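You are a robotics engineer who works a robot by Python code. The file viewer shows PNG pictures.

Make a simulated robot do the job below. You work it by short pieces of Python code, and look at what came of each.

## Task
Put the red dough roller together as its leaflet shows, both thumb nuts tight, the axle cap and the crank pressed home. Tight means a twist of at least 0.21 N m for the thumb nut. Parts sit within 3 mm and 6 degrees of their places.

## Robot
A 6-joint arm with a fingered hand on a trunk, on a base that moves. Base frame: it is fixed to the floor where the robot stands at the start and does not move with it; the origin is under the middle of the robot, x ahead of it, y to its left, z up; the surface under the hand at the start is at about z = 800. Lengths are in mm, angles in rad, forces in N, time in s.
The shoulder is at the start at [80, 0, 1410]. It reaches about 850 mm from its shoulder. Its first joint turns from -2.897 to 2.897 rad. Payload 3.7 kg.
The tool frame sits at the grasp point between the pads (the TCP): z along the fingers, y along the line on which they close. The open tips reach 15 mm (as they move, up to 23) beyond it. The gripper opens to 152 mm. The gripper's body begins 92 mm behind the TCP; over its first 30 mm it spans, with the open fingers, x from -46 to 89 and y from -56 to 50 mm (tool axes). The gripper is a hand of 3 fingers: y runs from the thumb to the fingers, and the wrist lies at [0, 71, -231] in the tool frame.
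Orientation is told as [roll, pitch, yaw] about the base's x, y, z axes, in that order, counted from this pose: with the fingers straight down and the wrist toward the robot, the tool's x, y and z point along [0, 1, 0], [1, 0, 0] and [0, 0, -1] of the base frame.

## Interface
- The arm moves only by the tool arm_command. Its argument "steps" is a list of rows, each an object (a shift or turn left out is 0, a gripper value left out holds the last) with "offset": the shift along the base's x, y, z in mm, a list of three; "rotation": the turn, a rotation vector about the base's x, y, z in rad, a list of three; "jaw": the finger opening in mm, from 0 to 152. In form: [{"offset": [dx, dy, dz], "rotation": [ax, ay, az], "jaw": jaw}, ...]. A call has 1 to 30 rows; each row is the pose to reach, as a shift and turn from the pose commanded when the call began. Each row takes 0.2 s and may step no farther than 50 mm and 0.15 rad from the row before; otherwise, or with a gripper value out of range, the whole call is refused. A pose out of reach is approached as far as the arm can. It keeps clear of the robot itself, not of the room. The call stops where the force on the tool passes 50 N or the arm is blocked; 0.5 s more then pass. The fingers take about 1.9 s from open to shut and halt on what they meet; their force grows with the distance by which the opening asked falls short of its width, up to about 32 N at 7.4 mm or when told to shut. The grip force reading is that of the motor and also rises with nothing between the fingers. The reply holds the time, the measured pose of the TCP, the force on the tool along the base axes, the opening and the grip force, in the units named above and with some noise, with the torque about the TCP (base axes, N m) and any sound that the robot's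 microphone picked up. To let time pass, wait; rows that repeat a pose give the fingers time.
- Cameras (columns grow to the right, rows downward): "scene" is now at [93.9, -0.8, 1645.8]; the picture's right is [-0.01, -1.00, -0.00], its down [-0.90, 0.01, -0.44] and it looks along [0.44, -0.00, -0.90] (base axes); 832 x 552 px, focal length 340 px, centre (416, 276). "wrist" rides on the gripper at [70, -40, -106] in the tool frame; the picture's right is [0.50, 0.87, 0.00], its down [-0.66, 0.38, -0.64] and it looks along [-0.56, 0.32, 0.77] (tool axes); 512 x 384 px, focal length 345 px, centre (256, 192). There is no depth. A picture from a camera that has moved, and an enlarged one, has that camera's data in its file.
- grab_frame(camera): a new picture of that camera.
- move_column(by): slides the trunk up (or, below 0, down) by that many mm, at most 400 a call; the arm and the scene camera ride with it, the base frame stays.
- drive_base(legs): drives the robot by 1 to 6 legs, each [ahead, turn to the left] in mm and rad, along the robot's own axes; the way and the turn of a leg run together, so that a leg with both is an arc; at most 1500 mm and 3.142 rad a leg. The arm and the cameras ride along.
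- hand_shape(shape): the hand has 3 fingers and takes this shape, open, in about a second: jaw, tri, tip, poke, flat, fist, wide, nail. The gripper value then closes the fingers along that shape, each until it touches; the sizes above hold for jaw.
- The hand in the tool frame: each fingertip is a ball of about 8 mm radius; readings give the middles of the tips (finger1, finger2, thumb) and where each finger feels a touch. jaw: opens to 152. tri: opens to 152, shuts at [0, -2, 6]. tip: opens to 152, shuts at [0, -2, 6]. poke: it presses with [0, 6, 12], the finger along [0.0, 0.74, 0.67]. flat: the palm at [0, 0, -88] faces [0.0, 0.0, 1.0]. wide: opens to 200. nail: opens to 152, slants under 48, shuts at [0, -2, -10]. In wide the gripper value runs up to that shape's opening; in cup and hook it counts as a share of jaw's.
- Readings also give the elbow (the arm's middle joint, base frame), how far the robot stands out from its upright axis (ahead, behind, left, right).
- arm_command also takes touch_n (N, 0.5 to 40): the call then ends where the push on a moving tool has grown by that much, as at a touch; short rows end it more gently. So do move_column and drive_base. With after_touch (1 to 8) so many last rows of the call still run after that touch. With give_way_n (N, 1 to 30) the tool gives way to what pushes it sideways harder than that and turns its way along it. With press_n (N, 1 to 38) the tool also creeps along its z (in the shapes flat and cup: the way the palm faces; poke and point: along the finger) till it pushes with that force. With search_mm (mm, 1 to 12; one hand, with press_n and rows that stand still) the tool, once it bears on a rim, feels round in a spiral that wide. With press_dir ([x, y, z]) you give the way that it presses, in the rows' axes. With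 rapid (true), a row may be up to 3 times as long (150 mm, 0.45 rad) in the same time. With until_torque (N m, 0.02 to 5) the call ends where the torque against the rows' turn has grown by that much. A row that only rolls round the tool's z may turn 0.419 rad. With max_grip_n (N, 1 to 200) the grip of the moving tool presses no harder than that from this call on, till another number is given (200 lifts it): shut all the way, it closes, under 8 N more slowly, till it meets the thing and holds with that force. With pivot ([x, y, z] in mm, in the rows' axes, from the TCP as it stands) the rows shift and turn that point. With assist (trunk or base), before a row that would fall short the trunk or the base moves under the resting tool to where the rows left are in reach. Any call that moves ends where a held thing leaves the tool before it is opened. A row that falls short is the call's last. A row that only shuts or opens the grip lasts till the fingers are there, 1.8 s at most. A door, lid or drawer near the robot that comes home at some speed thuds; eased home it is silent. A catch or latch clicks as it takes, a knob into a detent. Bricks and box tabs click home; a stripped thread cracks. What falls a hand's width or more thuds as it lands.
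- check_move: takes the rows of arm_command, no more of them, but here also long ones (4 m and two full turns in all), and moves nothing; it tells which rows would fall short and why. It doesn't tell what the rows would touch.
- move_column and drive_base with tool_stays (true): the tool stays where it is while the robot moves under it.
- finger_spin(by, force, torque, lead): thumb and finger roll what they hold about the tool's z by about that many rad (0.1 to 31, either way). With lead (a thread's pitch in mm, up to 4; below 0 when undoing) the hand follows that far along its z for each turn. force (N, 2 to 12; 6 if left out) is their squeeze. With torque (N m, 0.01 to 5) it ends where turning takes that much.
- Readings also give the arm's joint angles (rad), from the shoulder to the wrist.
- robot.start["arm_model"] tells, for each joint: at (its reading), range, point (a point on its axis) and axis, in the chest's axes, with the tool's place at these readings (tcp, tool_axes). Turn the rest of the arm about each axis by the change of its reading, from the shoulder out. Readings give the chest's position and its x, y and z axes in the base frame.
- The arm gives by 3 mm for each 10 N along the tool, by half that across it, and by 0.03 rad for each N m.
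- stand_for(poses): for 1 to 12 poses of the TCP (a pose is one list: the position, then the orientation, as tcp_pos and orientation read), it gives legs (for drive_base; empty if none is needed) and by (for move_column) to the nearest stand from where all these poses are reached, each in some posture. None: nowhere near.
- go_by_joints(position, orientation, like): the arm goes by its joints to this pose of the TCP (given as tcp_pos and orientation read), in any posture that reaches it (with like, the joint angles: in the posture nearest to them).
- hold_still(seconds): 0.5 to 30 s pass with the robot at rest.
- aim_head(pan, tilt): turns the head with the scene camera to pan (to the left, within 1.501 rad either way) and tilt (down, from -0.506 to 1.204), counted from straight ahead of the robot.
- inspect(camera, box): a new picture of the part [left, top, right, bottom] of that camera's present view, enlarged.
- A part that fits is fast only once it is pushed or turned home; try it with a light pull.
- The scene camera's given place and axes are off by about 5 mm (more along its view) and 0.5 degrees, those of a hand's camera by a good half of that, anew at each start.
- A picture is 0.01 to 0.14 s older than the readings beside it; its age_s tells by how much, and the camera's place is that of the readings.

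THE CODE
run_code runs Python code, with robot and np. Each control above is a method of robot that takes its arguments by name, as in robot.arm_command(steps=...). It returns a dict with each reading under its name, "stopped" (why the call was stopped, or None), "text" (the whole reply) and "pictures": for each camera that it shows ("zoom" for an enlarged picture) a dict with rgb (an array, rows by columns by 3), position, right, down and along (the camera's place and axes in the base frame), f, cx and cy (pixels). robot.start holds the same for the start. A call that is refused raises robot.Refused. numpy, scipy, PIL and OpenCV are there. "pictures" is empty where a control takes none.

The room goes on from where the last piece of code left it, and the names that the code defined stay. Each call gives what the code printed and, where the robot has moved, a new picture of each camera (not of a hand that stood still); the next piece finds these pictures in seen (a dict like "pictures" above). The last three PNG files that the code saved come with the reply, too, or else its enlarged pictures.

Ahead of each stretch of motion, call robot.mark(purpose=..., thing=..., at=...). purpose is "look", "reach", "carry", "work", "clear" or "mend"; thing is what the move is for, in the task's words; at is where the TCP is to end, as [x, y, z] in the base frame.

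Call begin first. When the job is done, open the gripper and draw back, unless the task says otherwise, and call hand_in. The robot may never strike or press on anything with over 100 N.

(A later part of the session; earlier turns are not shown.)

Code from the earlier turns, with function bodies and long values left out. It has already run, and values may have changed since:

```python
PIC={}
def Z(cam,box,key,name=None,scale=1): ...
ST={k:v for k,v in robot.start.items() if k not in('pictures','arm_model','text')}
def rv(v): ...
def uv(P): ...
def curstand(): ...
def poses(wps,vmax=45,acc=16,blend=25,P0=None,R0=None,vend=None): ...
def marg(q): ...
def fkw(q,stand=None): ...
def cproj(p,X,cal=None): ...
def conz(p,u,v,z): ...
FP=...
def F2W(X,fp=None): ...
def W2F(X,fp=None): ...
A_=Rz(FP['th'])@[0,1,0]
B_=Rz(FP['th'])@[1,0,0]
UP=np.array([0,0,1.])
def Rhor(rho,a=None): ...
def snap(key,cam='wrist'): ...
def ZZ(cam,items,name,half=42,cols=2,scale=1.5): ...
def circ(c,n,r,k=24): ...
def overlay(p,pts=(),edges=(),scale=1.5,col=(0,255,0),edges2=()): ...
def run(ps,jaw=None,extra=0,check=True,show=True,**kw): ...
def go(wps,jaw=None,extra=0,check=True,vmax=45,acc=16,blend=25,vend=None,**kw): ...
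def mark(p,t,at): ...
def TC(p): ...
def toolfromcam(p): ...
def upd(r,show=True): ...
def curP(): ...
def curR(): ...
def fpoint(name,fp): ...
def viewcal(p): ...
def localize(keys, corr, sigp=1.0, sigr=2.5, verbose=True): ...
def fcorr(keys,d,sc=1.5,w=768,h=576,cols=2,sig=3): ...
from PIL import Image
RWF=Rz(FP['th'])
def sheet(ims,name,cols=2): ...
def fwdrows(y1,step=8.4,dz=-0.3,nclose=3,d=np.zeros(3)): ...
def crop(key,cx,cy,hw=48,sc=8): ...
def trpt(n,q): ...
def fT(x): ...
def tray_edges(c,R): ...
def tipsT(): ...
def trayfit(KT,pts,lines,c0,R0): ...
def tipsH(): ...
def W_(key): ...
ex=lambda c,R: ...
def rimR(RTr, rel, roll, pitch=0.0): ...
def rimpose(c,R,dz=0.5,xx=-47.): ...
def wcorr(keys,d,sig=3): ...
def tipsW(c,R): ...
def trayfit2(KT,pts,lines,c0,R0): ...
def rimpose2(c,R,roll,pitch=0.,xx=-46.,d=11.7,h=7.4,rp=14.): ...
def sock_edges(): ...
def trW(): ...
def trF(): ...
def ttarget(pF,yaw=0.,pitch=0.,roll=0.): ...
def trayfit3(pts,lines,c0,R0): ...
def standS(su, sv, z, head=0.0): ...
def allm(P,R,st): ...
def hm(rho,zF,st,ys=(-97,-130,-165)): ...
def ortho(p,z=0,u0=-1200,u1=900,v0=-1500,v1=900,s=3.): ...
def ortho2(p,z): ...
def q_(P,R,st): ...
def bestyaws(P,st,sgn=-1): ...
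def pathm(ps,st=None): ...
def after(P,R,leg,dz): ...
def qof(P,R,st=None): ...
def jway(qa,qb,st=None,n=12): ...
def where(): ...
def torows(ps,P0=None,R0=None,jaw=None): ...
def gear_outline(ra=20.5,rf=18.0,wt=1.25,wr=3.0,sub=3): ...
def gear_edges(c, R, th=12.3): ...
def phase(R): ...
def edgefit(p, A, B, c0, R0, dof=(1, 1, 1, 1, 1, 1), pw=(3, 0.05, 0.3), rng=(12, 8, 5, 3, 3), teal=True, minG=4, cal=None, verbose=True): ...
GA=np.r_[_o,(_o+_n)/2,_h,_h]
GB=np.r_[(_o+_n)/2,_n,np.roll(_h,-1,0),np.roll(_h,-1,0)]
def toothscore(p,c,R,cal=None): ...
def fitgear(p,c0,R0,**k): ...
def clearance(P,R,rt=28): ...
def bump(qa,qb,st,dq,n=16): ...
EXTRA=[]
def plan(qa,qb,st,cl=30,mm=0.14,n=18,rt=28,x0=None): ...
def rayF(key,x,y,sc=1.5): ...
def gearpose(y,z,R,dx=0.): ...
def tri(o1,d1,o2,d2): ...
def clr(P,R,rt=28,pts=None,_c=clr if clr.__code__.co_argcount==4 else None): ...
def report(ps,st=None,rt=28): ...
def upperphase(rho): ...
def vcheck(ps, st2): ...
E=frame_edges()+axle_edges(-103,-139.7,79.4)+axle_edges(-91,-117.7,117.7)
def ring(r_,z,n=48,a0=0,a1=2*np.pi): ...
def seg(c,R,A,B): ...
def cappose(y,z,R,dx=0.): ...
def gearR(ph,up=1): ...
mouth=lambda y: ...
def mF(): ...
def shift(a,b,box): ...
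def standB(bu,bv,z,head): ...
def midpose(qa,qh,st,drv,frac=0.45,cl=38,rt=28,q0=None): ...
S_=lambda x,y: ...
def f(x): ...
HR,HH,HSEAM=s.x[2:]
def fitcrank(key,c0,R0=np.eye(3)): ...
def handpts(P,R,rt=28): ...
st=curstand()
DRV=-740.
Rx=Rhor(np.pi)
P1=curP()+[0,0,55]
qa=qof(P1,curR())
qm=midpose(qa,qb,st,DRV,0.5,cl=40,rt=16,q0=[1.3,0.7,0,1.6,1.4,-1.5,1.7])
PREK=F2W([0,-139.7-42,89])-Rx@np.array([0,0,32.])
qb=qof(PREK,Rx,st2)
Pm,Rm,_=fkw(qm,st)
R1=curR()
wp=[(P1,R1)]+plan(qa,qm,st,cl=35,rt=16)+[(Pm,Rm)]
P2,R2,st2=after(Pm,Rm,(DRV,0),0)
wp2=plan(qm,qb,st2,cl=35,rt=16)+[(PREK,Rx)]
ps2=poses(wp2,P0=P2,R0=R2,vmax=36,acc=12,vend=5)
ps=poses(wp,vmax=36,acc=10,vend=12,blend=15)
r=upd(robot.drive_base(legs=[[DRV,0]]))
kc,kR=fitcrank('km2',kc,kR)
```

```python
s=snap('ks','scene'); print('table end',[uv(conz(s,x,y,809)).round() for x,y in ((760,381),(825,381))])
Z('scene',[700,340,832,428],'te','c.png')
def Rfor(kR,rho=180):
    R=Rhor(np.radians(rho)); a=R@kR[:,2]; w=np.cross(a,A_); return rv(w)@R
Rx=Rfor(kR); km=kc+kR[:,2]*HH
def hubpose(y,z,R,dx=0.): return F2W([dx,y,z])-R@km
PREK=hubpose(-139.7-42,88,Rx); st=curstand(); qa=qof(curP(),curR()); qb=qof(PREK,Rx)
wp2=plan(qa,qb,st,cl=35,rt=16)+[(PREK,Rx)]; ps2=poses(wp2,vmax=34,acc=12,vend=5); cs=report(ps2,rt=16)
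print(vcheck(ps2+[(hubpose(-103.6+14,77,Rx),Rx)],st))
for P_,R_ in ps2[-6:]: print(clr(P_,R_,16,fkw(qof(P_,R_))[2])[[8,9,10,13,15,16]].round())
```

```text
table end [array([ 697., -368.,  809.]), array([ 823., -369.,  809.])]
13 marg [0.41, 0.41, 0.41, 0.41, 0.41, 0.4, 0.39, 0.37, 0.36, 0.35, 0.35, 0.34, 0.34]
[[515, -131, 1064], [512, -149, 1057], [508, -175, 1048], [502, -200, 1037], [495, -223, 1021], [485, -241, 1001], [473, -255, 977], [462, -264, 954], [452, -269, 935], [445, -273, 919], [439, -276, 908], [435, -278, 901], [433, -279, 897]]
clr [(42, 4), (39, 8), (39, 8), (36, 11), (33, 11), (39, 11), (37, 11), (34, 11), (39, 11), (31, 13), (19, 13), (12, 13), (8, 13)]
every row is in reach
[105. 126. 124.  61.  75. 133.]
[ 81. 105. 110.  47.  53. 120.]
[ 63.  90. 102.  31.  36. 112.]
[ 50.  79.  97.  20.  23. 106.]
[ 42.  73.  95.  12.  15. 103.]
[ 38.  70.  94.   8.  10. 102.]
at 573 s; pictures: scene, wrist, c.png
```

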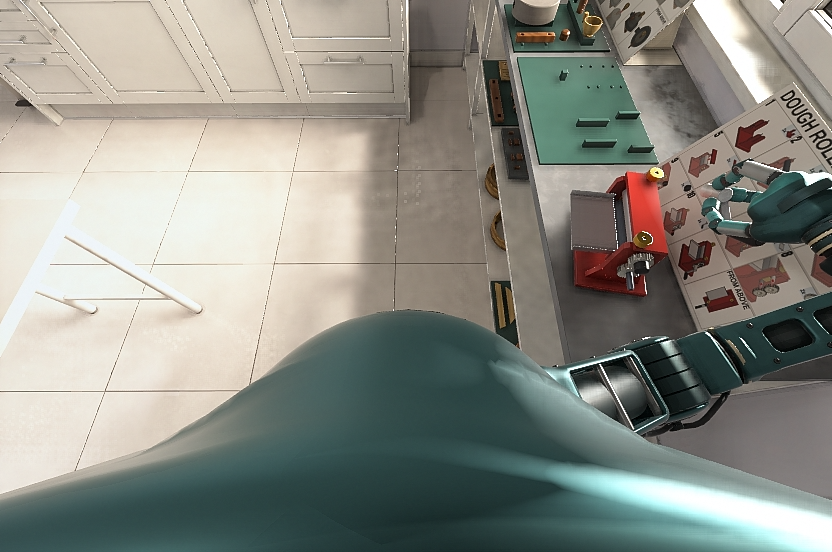

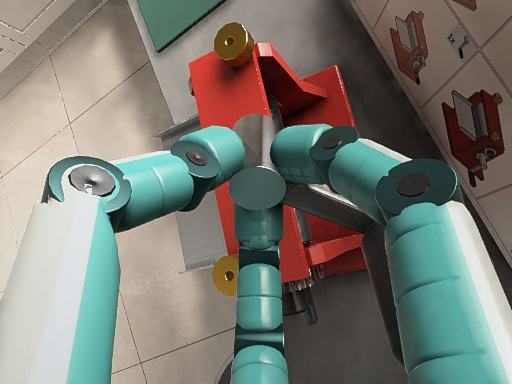

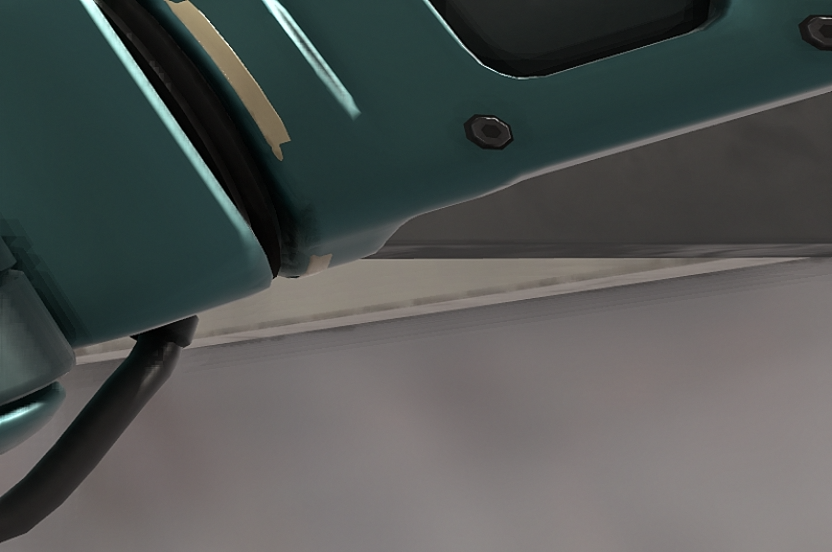

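```python
r=run(ps2); where()
kc,kR=fitcrank('kp',kc,kR); km=kc+kR[:,2]*HH
w=snap('k1','wrist'); overlay(w,edges=E,scale=2).save('a.png')
Z('scene',[580,240,760,400],'k1s','c.png')
```

```text
t 575.9 stop: None | P [ 332.2 -391.4  896.6] ori [-0.07   1.544 -2.116] F [-0.3, 0.3, -0.3] T [0.03, -0.02, 0.0] w 17.9 gf 29.9
    {'touch': [[8.1, 4.0, 4.9], [-11.1, 5.2, 4.6], [-1.4, -11.2, 4.9]], "joints allow a turn about the tool's z of": [1.396, -0.524]}
base uv [  27.2 -564.4] head 1.562 chest head 1.565 shoulder [  23.3 -483.8 1260.6] TCP [ 431.  -279.3  896.6] out [306.0, 268.0, 304.0, 481.0]
edgefit n 80 med 0.24
top [-0.53 -0.18 -6.69] axis [-0.008 -0.011  1.   ] mouth [-0.86 -0.61 32.16]
at 576 s; pictures: scene, wrist, b.png, a.png, c.png
```

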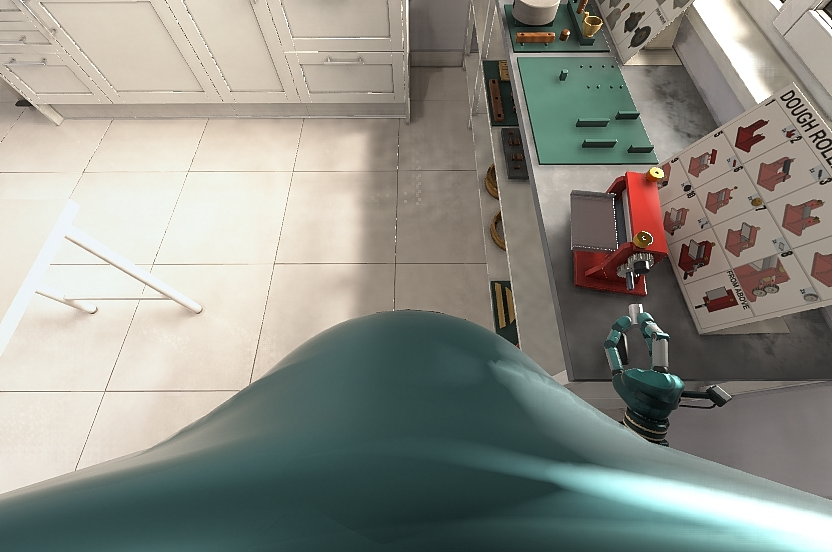

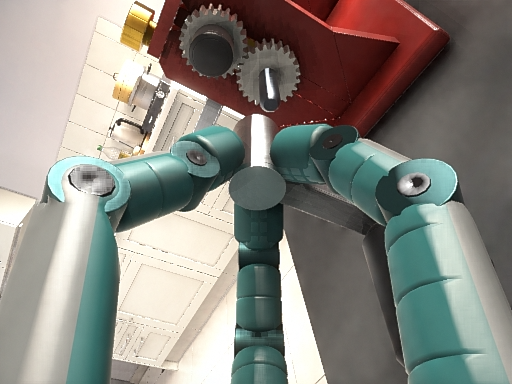

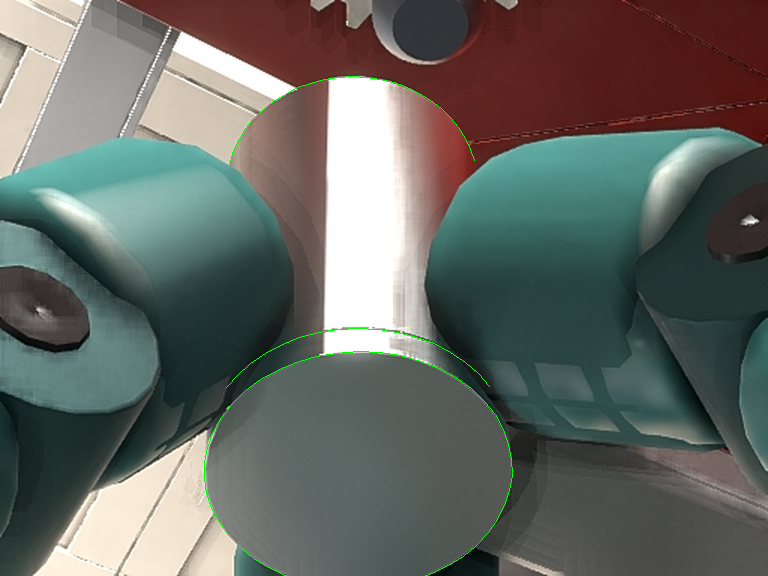

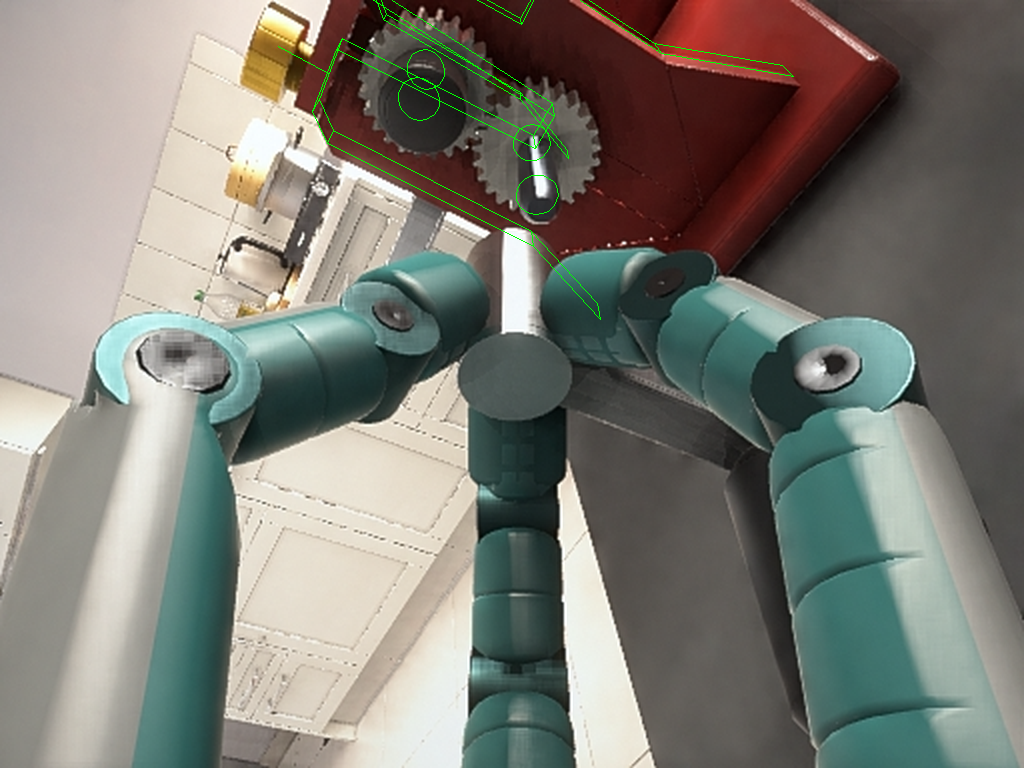

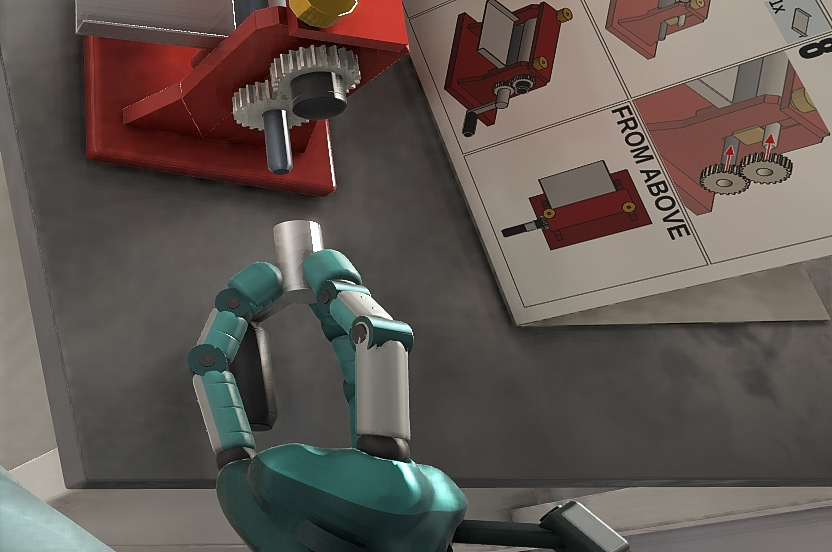

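```python
keys=['k1a','k1b','k1c','k1d']
ZZ('wrist',{'k1a':(268,82),'k1b':(205,48),'k1c':(362,44),'k1d':(345,215)},'a.png',half=56)
Z('scene',[605,250,675,330],'k1z','c.png')
```

```text
at 576 s; pictures: a.png, c.png
```

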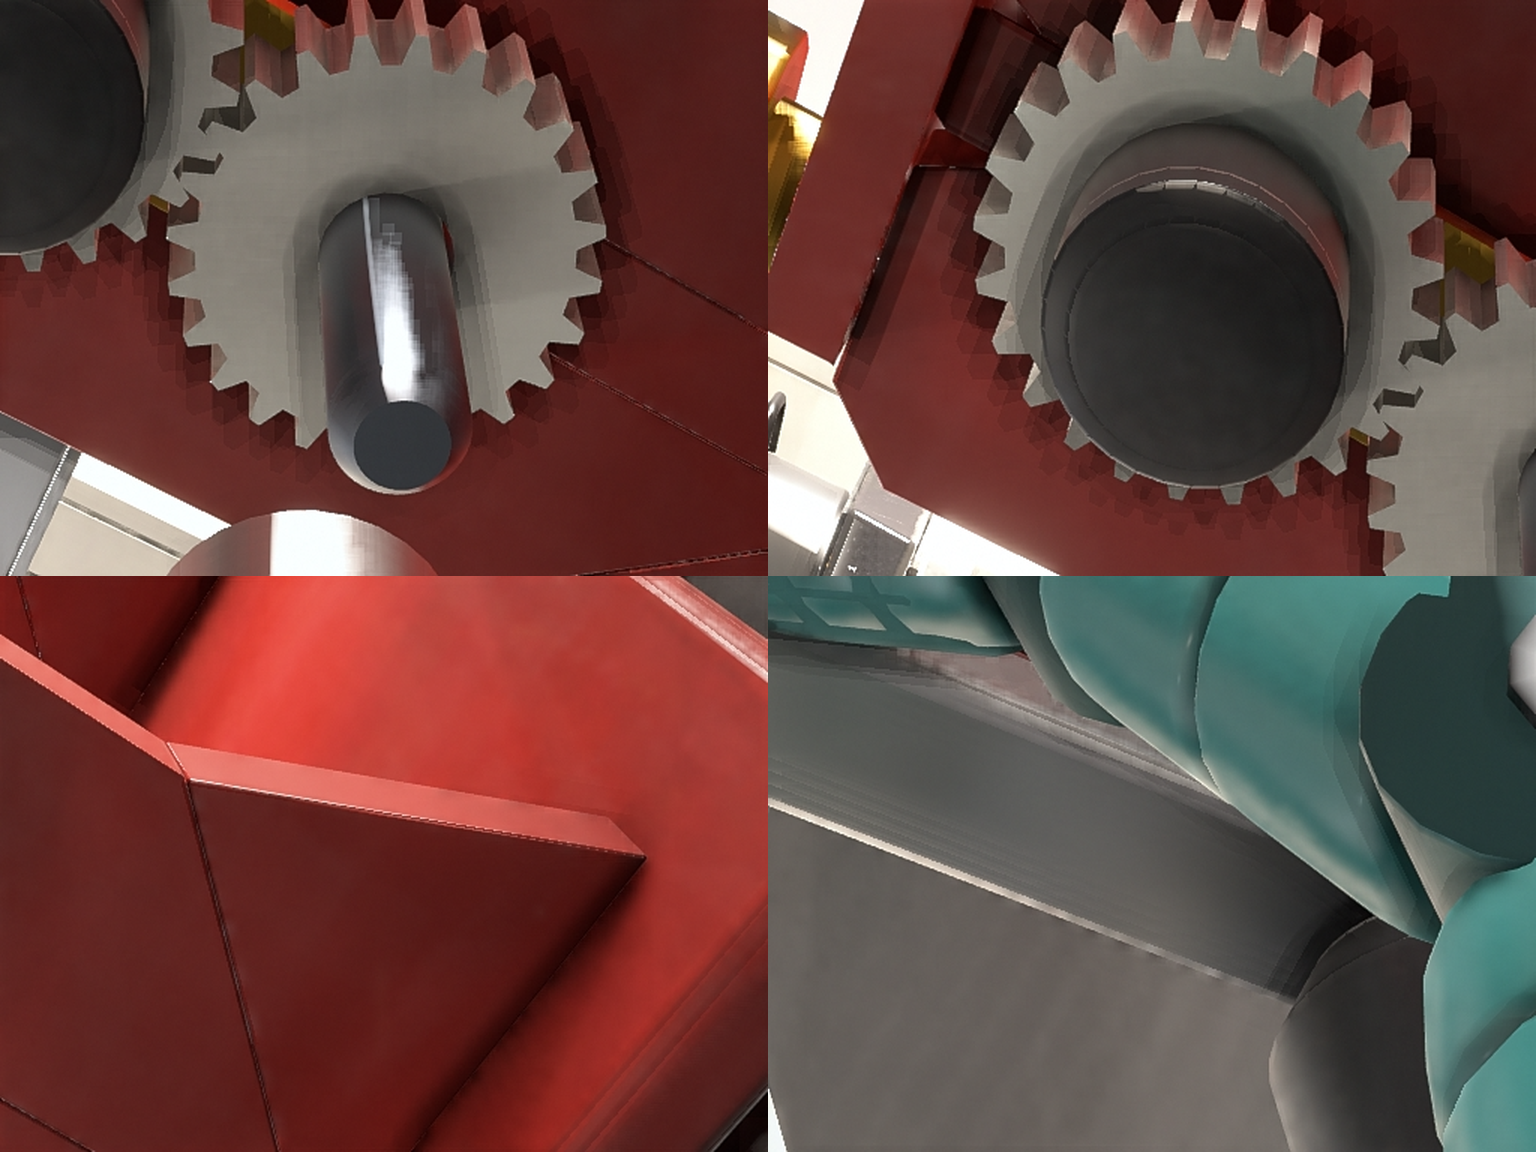

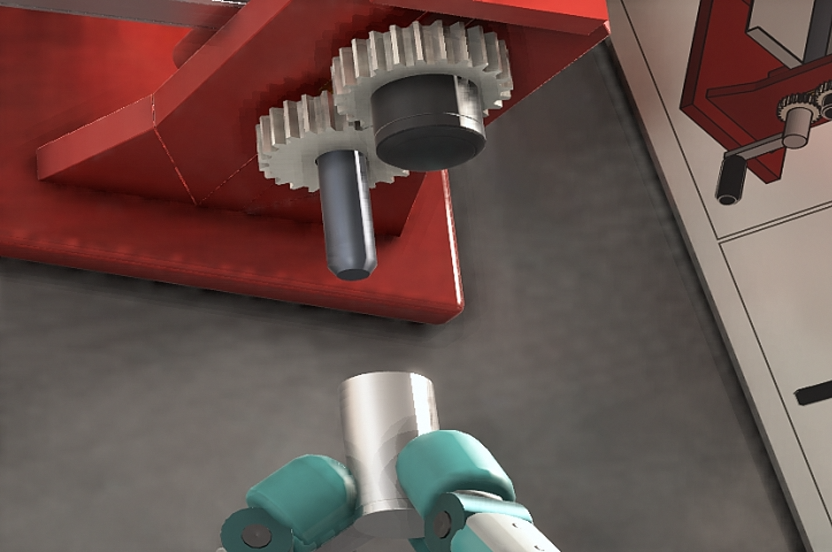

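```python
cor=fcorr(keys,[(F2W([0,-139.7,79.4]),(402,445)),('F.R.top.o.n',(835,381)),('F.R.ch.o.n',(885,485)),('F.R.knee.o.f',(188,780)),('F.R.knee.i.f',(168,742)),('F.R.foot.o.f',(645,856))])
localize(keys,cor,sigp=4,sigr=5); OFFS=curP()-toolfromcam(PIC['k1'])[0]
p=PIC['k1a']; cl_,Rl_,m=edgefit(p,GA[:192],GB[:192],F2W([0,-103.3,79.1]),gearR(7.8),rng=(10,6,4,3,2),minG=2.0,cal=viewcal(p),teal=False); print('lower',W2F(cl_).round(2),(RWF.T@Rl_[:,2]).round(3))
p=PIC['k1b']; cu_,Ru_,m=edgefit(p,GA[:192],GB[:192],F2W([0.5,-103.5,117.2]),gearR(0.3,-1),rng=(10,6,4,3,2),minG=2.0,cal=viewcal(p),teal=False); print('upper',W2F(cu_).round(2),(RWF.T@Ru_[:,2]).round(3))
o,d=rayF('k1a',402,445); print('tip',[(o+d*(y-o[1])/d[1]).round(1) for y in (-139,-140)])
print('mouth',W2F(curP()+curR()@km).round(2),'axis',(RWF.T@curR()@kR[:,2]).round(3))
pt=TC(PIC['k1d']); a,b=[conz(pt,(x-768)/1.5,(y-576)/1.5,kc[2]+5.3) for x,y in ((770,806),(1290,999))]; t=(b-a)/np.linalg.norm(b-a); print(a.round(1),b.round(1),'arm angle in tool',np.degrees(np.arctan2(t[1],t[0])).round(1))
tF=RWF.T@curR()@t; print('arm off vertical, toward far',np.degrees(np.arctan2(tF[0],-tF[2])).round(1))
p=PIC['k1z']; Pm_=curP()+curR()@kc
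overlay(p,edges=E,edges2=circ(curP()+curR()@km,curR()@kR[:,2],HR)+circ(Pm_,curR()@kR[:,2],HR),scale=1.4).save('c.png')
```

```text
view res [ 0.9 -1.5 -0.5 -0.4 -0.3  0.6  0.   0.6 -0.7  0.6  0.4  0.2] err [-0.1 -5.   0.3 -5.8 -6.4  0.2] shift [2.15 3.04 2.3 ]
edgefit n 175 med 0.27
lower [  -0.67 -102.52   78.99] [-0.006  1.     0.001]
edgefit n 187 med 0.38
upper [  -0.02 -102.47  117.92] [-0.007  1.    -0.002]
tip [array([  -0.7, -139. ,   79.2]), array([  -0.3, -140. ,   79.5])]
mouth [  -0.23 -179.76   89.6 ] axis [-0.018  1.    -0.015]
[-5.8 18.2 -1.4] [-3.2 57.  -1.4] arm angle in tool 86.2
arm off vertical, toward far 3.5
at 576 s; pictures: c.png
```

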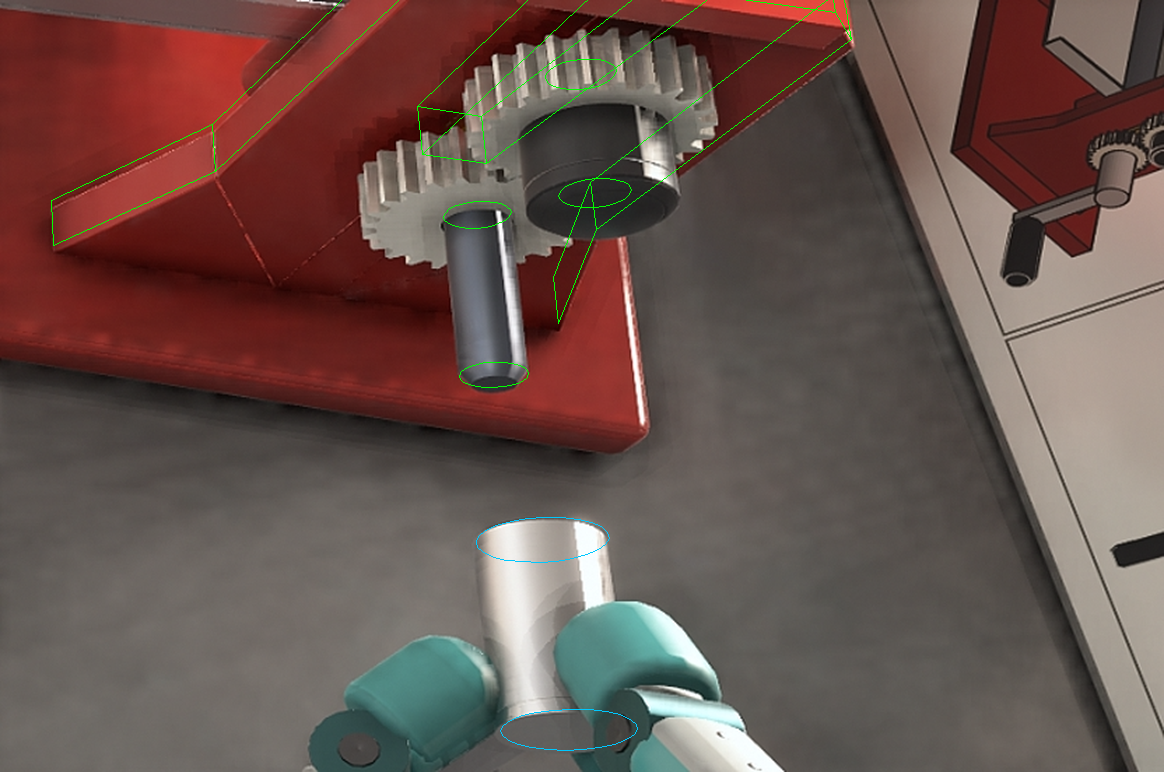

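```python
Rx=Rfor(kR,176.5)
r=go([(hubpose(-160,81,Rx,-0.3),Rx),(hubpose(-146,79.6,Rx,-0.3),Rx)],vmax=12,acc=6,vend=4,blend=8)
kc,kR=fitcrank('kq',kc,kR); km=kc+kR[:,2]*HH
w=snap('k2','wrist'); q=[cproj(w,X-OFFS)[0] for X in (cl_,cu_,F2W(fpoint('F.R.knee.o.f',FP))+[0,0,-15],F2W(fpoint('F.R.top.o.n',FP)))]
keys=['k2a','k2b','k2c','k2d']; ZZ('wrist',dict(zip(keys,map(tuple,q))),'a.png',half=56)
p=Z('scene',[605,245,675,325],'k2z','c.png')
p=PIC['k2a']; c2,R2_,m=edgefit(p,GA[:192],GB[:192],cl_-OFFS,Rl_,dof=(1,1,1,0,0,1),rng=(14,10,6,4,3,2),minG=2.0,teal=True)
p=PIC['k2b']; c3,R3_,m=edgefit(p,GA[:192],GB[:192],cu_-OFFS,Ru_,dof=(1,1,1,0,0,1),rng=(14,10,6,4,3,2),minG=2.0,teal=True)
print('offset',(RWF.T@OFFS).round(2),(RWF.T@(cl_-c2)).round(2),(RWF.T@(cu_-c3)).round(2))
print('mouth',W2F(curP()+OFFS+curR()@km).round(2),W2F(curP()+cl_-c2+curR()@km).round(2),'axis',(RWF.T@curR()@kR[:,2]).round(3))
```

```text
t 577.4 stop: None | P [ 348.7 -361.1  886.1] ori [-1.302  1.512  2.922] F [0.2, -0.1, -1.6] T [0.01, 0.01, 0.05] w 18.0 gf 29.8
    {'touch': [[8.0, 4.4, 5.9], [-10.5, 4.7, 4.9], [-1.3, -10.5, 5.0]], "joints allow a turn about the tool's z of": [1.396, -0.698]}
edgefit n 79 med 0.24
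top [-0.5  -0.17 -6.62] axis [-0.011 -0.01   1.   ] mouth [-0.95 -0.57 32.22]
edgefit n 164 med 0.47
edgefit n 165 med 0.47
offset [2.15 3.04 2.3 ] [0.34 3.18 2.64] [0.44 3.2  2.57]
mouth [   1.1  -145.25   79.44] [  -0.71 -145.11   79.78] axis [-0.001  1.    -0.005]
at 577 s; pictures: scene, wrist, b.png, a.png, c.png
```

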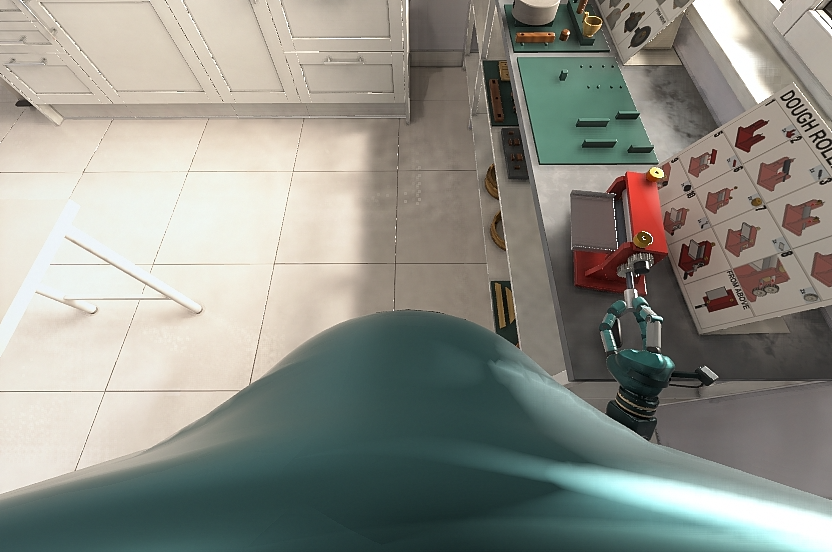

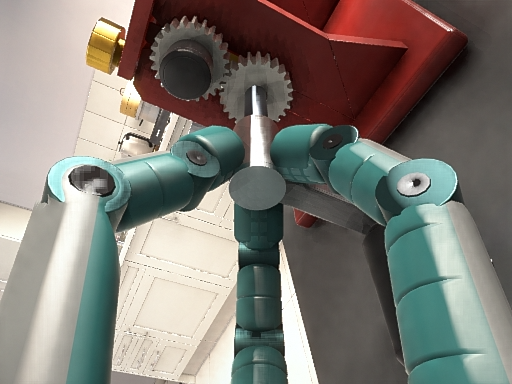

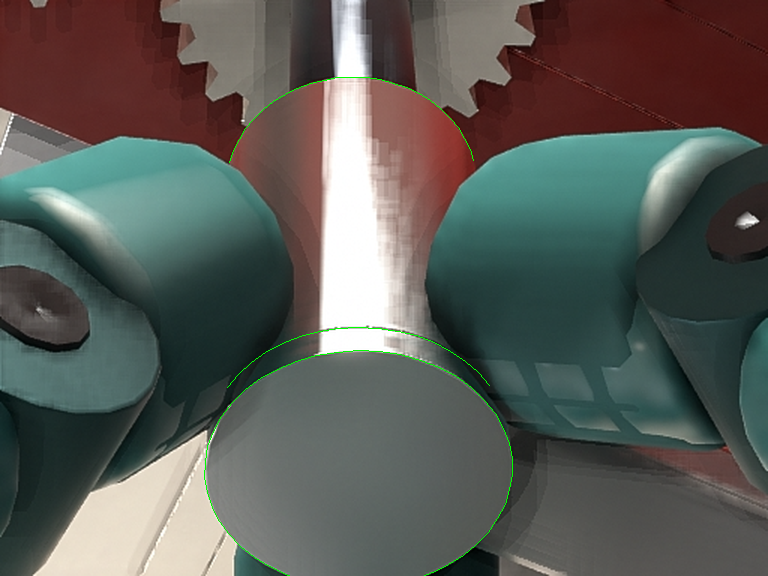

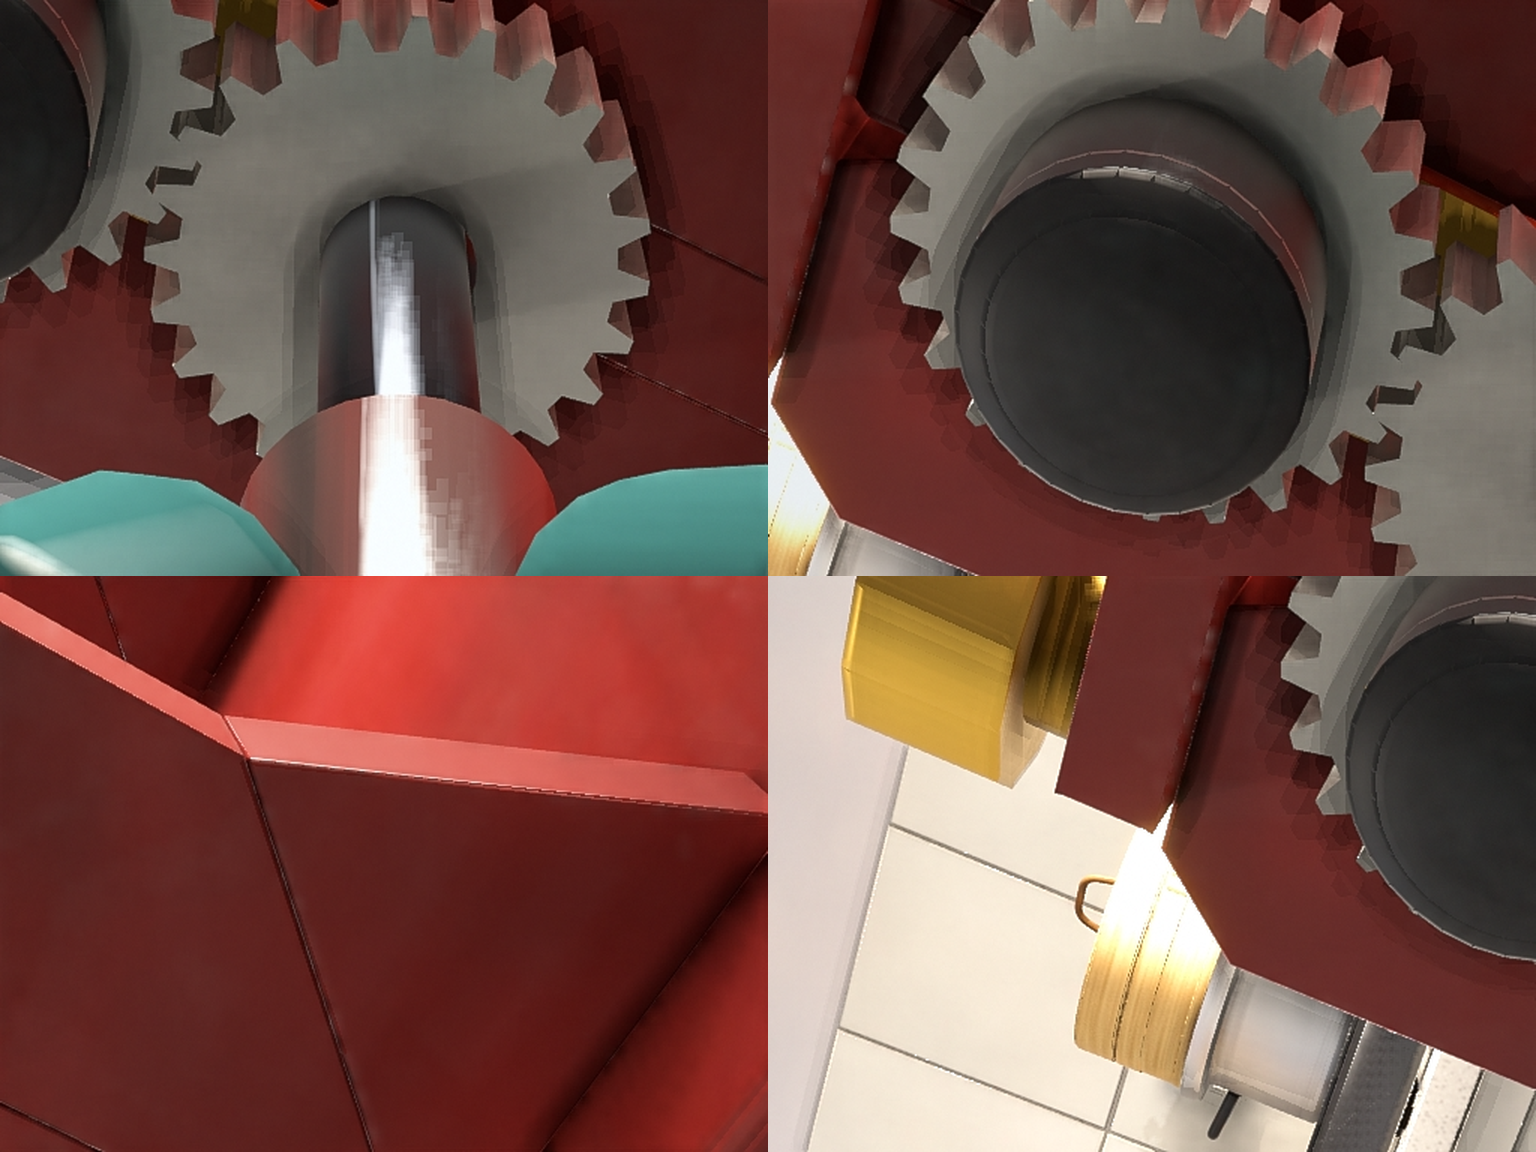

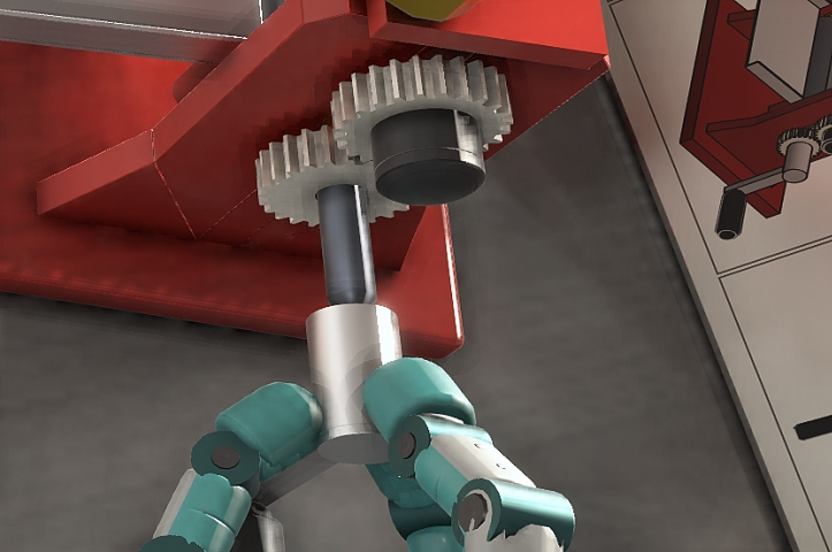

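```python
OFFS=cl_-c2; ST['P']=toolfromcam(snap('t','wrist'))[0]+OFFS
def mK(): return W2F(toolfromcam(snap('t','wrist'))[0]+OFFS+curR()@km).round(2)
mark('work','crank',hubpose(-103,79.4,Rx,-0.5))
ps=[(hubpose(y,79.5,Rx,-0.5),Rx) for y in (-143,-140,-137,-133.5,-129.5,-125,-120.5,-116,-112,-108.5,-105.5,-103.5,-102)]
r=run(ps,touch_n=6)
print('mouth',mK(),'force F',(RWF.T@np.array(r['contact_force'])).round(1))
p=Z('scene',[590,240,700,400],'k3s','c.png')
```

```text
t 580.9 stop: stopped in row 13: the force on the tool changed by as much as was asked; the commanded pose now lies on the row's line, as far along as the tool got | P [ 367.2 -325.5  885.9] ori [-1.475  1.513  2.748] F [-0.8, -2.7, -0.3] T [0.02, -0.02, -0.02] w 18.3 gf 30.1
    {'touch': [[8.1, 3.5, 5.4], [-10.0, 4.7, 4.9], [-0.7, -11.1, 4.5]], "joints allow a turn about the tool's z of": [1.222, -4.538], 'heard': 'snap', 'stopped in row 13': "the force on the tool changed by as much as was asked; the commanded pose now lies on the row's line, as far along as the tool got"}
mouth [  -0.69 -104.96   79.93] force F [ 0.5 -2.8 -0.3]
at 581 s; pictures: scene, wrist, c.png
```

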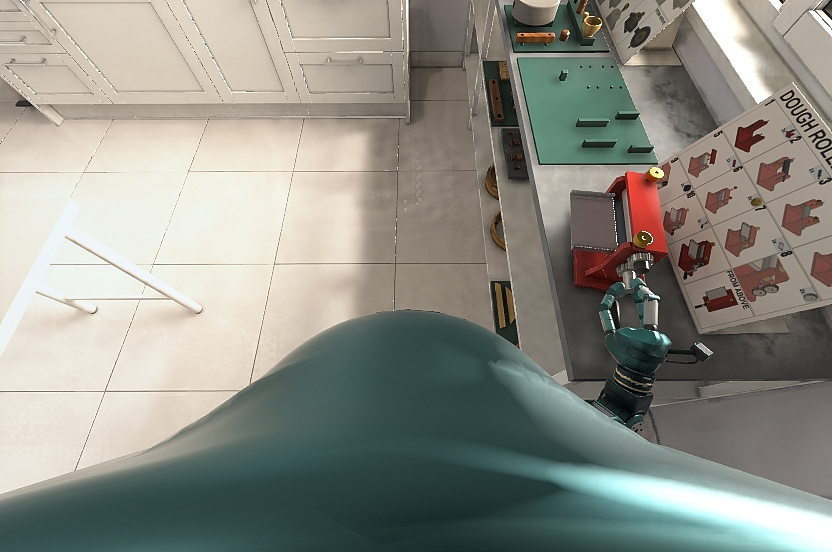

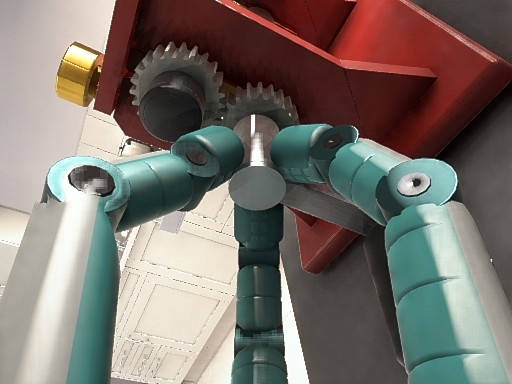

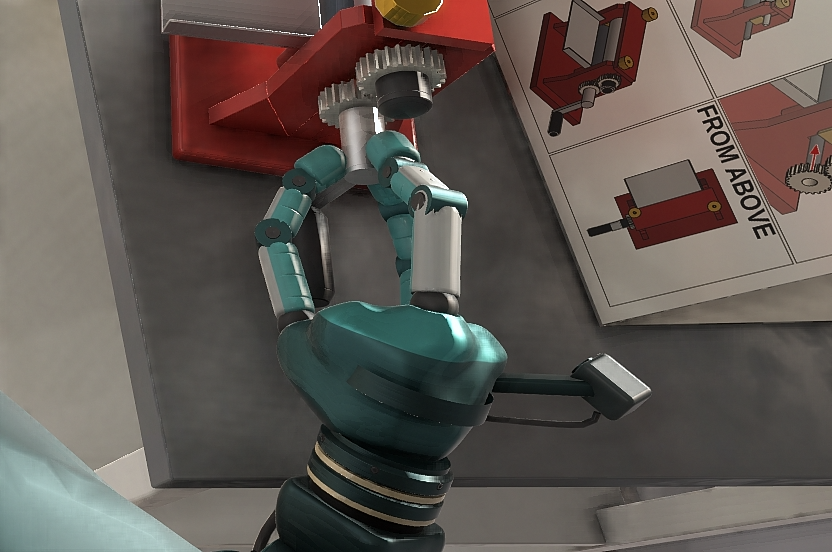

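```python
Z('scene',[605,240,675,300],'k3z')
rows=[{'offset':[float(x) for x in A_*d]} for d in (2,4,6,8,10,10,10)]
r=upd(robot.arm_command(steps=rows,touch_n=17))
print('mouth',mK(),'force F',(RWF.T@np.array(r.get('mean force',r['contact_force']))).round(1))
Z('scene',[605,240,675,300],'k4z'); sheet([Image.fromarray(PIC[k]['rgb']) for k in ('k3z','k4z')],'c.png')
```

```text
t 582.6 stop: None | P [ 368.9 -324.5  886. ] ori [-1.526  1.512  2.696] F [-6.7, -13.4, -1.8] T [0.03, 0.02, 0.01] w 18.8 gf 30.1
    {'mean force': [-7.6, -14.08, -1.42], 'touch': [[7.9, 4.2, 5.0], [-11.4, 4.3, 4.3], [-0.9, -10.5, 5.4]], "joints allow a turn about the tool's z of": [1.222, -4.538]}
mouth [   0.46 -103.34   80.13] force F [ -0.3 -16.   -1.4]
at 583 s; pictures: scene, wrist, c.png
```

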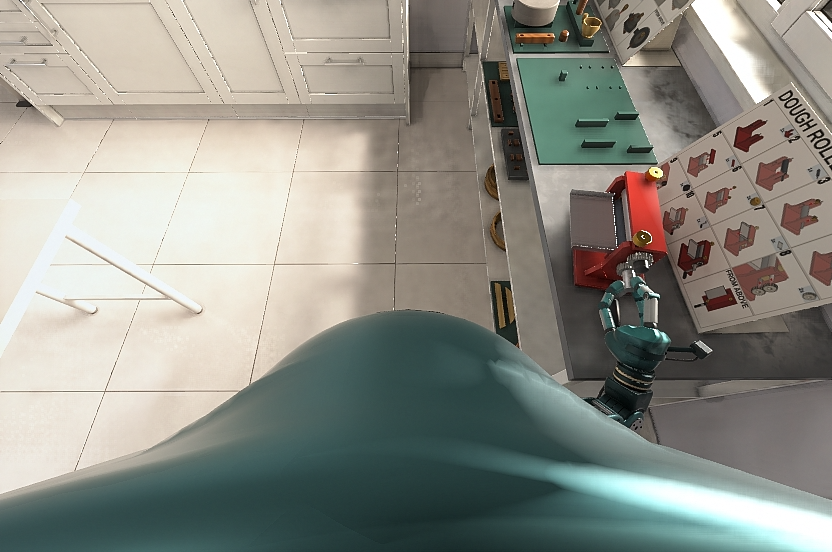

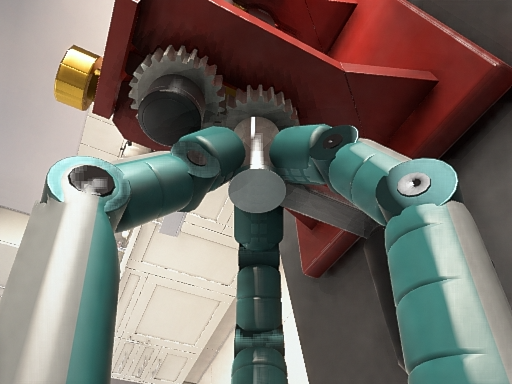

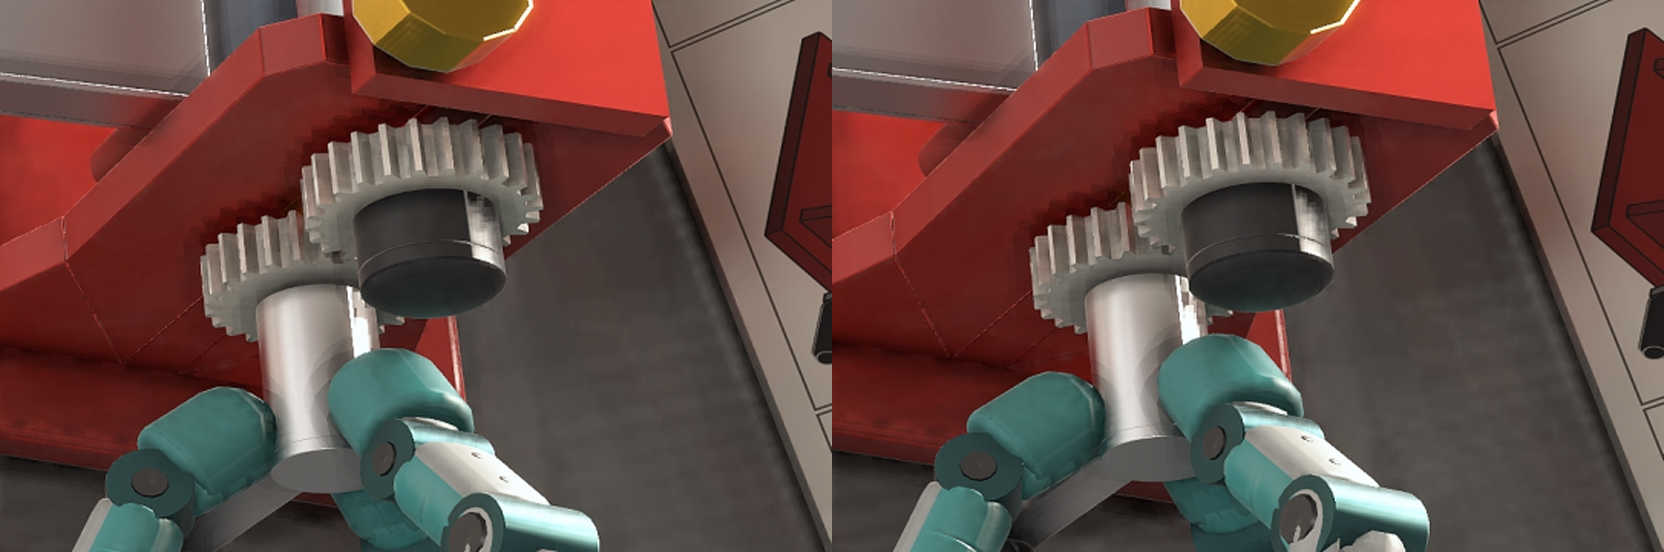

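```python
rows=[{'offset':[float(x) for x in -A_*d]} for d in (5,10,13,15,15,15)]
r=upd(robot.arm_command(steps=rows))
print('mouth',mK(),'force F',(RWF.T@np.array(r.get('mean force',r['contact_force']))).round(1))
Z('scene',[605,240,675,300],'k5z'); sheet([Image.fromarray(PIC[k]['rgb']) for k in ('k3z','k5z')],'c.png')
```

```text
t 584.1 stop: None | P [ 366.6 -327.2  885.3] ori [-1.397  1.513  2.827] F [5.1, 4.3, 1.1] T [0.07, 0.01, 0.02] w 18.7 gf 29.8
    {'mean force': [6.1, 4.23, 0.06], 'touch': [[8.1, 3.4, 4.9], [-11.3, 4.7, 4.2], [-1.6, -10.7, 4.9]], "joints allow a turn about the tool's z of": [1.396, -4.538]}
mouth [  -0.43 -106.69   79.16] force F [3.5 6.6 0.1]
at 584 s; pictures: scene, wrist, c.png
```

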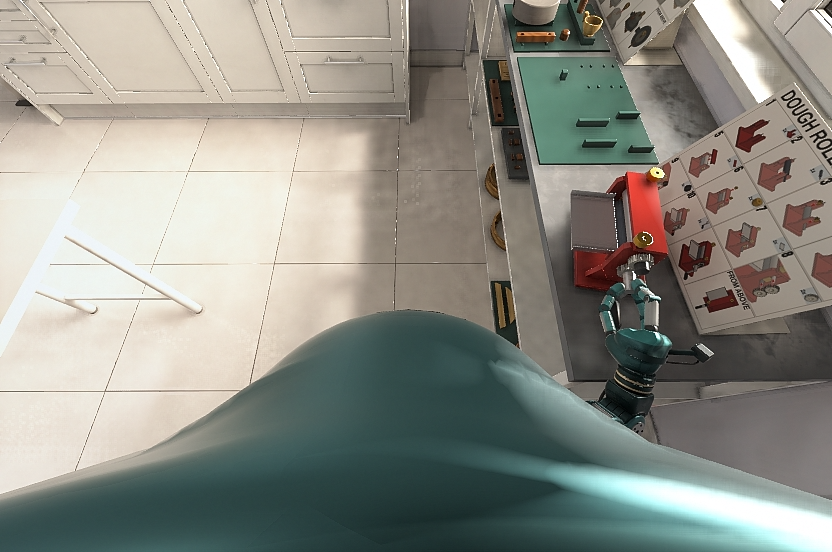

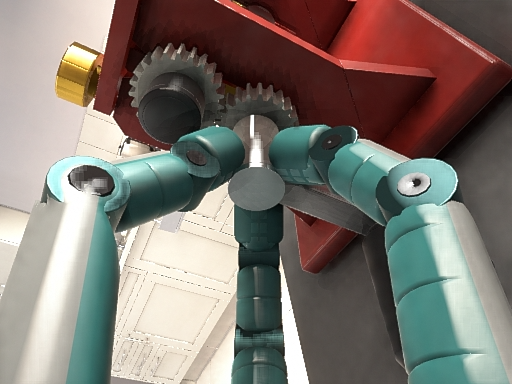

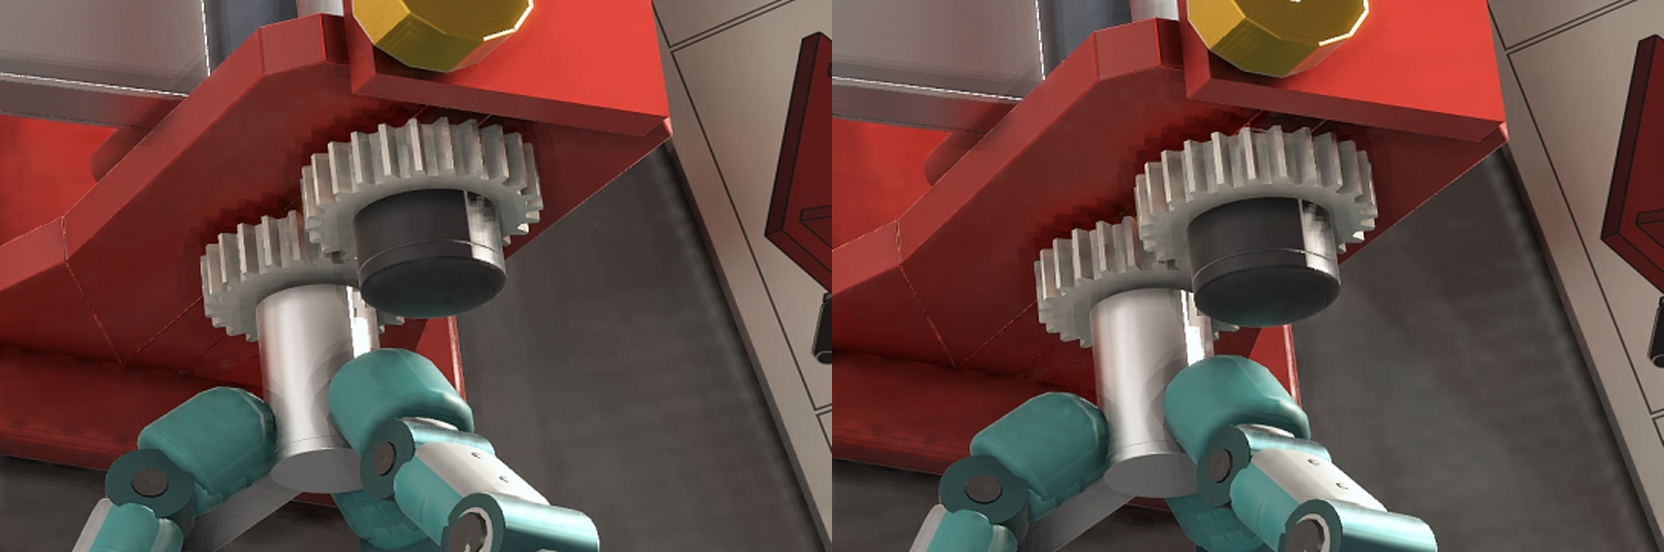

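```python
EXTRA[:]=[]
r=upd(robot.arm_command(steps=[{'offset':[float(x) for x in A_*d+B_*0.2*d]} for d in (2.5,4.2)]))
print('force F',(RWF.T@np.array(r['contact_force'])).round(1))
Pb=curP()-A_*40+[0,0,1]; Pe=curP()-A_*105+[0,0,110]; Re=rv(np.cross(A_,-UP)*0.35)@curR()
ps=poses([(Pb,curR()),(Pe,Re)],vmax=35,acc=7,vend=14,blend=15); cs=report(ps,rt=23); print([W2F(p).round().tolist() for p,_ in ps]); print(vcheck(ps,curstand()),Re[:,2])
mark('clear','crank',Pe)
r=upd(robot.arm_command(steps=[{'jaw':31}])); print(ST['fingertips'],r.get('touch'))
Z('scene',[605,240,675,300],'k6z','c.png')
```

```text
t 584.8 stop: None | P [ 368.7 -326.7  886.3] ori [-1.466  1.512  2.759] F [0.9, -1.6, 1.2] T [0.03, 0.02, 0.01] w 18.7 gf 29.7
    {'touch': [[8.6, 3.3, 4.4], [-11.4, 5.1, 5.2], [-1.1, -10.9, 4.9]], "joints allow a turn about the tool's z of": [1.396, -4.538]}
force F [ 1.5 -1.   1.2]
8 marg [0.45, 0.43, 0.43, 0.52, 0.6, 0.63, 0.64, 0.63]
[[446, -213, 886], [444, -225, 887], [440, -244, 890], [437, -259, 909], [434, -275, 937], [431, -291, 964], [429, -304, 985], [428, -310, 996]]
clr [(-17, 0), (-5, 0), (13, 0), (31, 0), (57, 0), (79, 0), (97, 0), (108, 0)]
[[1.0, -147.0, 77.0], [1.0, -160.0, 78.0], [1.0, -178.0, 81.0], [1.0, -194.0, 100.0], [1.0, -210.0, 127.0], [1.0, -226.0, 155.0], [1.0, -239.0, 176.0], [1.0, -246.0, 187.0]]
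every row is in reach [ 0.44   0.828 -0.349]
t 586.6 stop: None | P [ 368.8 -326.3  886.2] ori [-1.444  1.512  2.779] F [0.0, 0.0, -0.2] T [0.0, 0.01, -0.03] w 31.0 gf 0.1
    {'mean force': [-0.17, -0.43, -0.06], "joints allow a turn about the tool's z of": [1.396, -4.538]}
[[19.6, 12.9, 6.5], [-19.7, 11.2, 6.0], [-0.1, -23.7, 6.0]] None
at 587 s; pictures: scene, wrist, c.png
```

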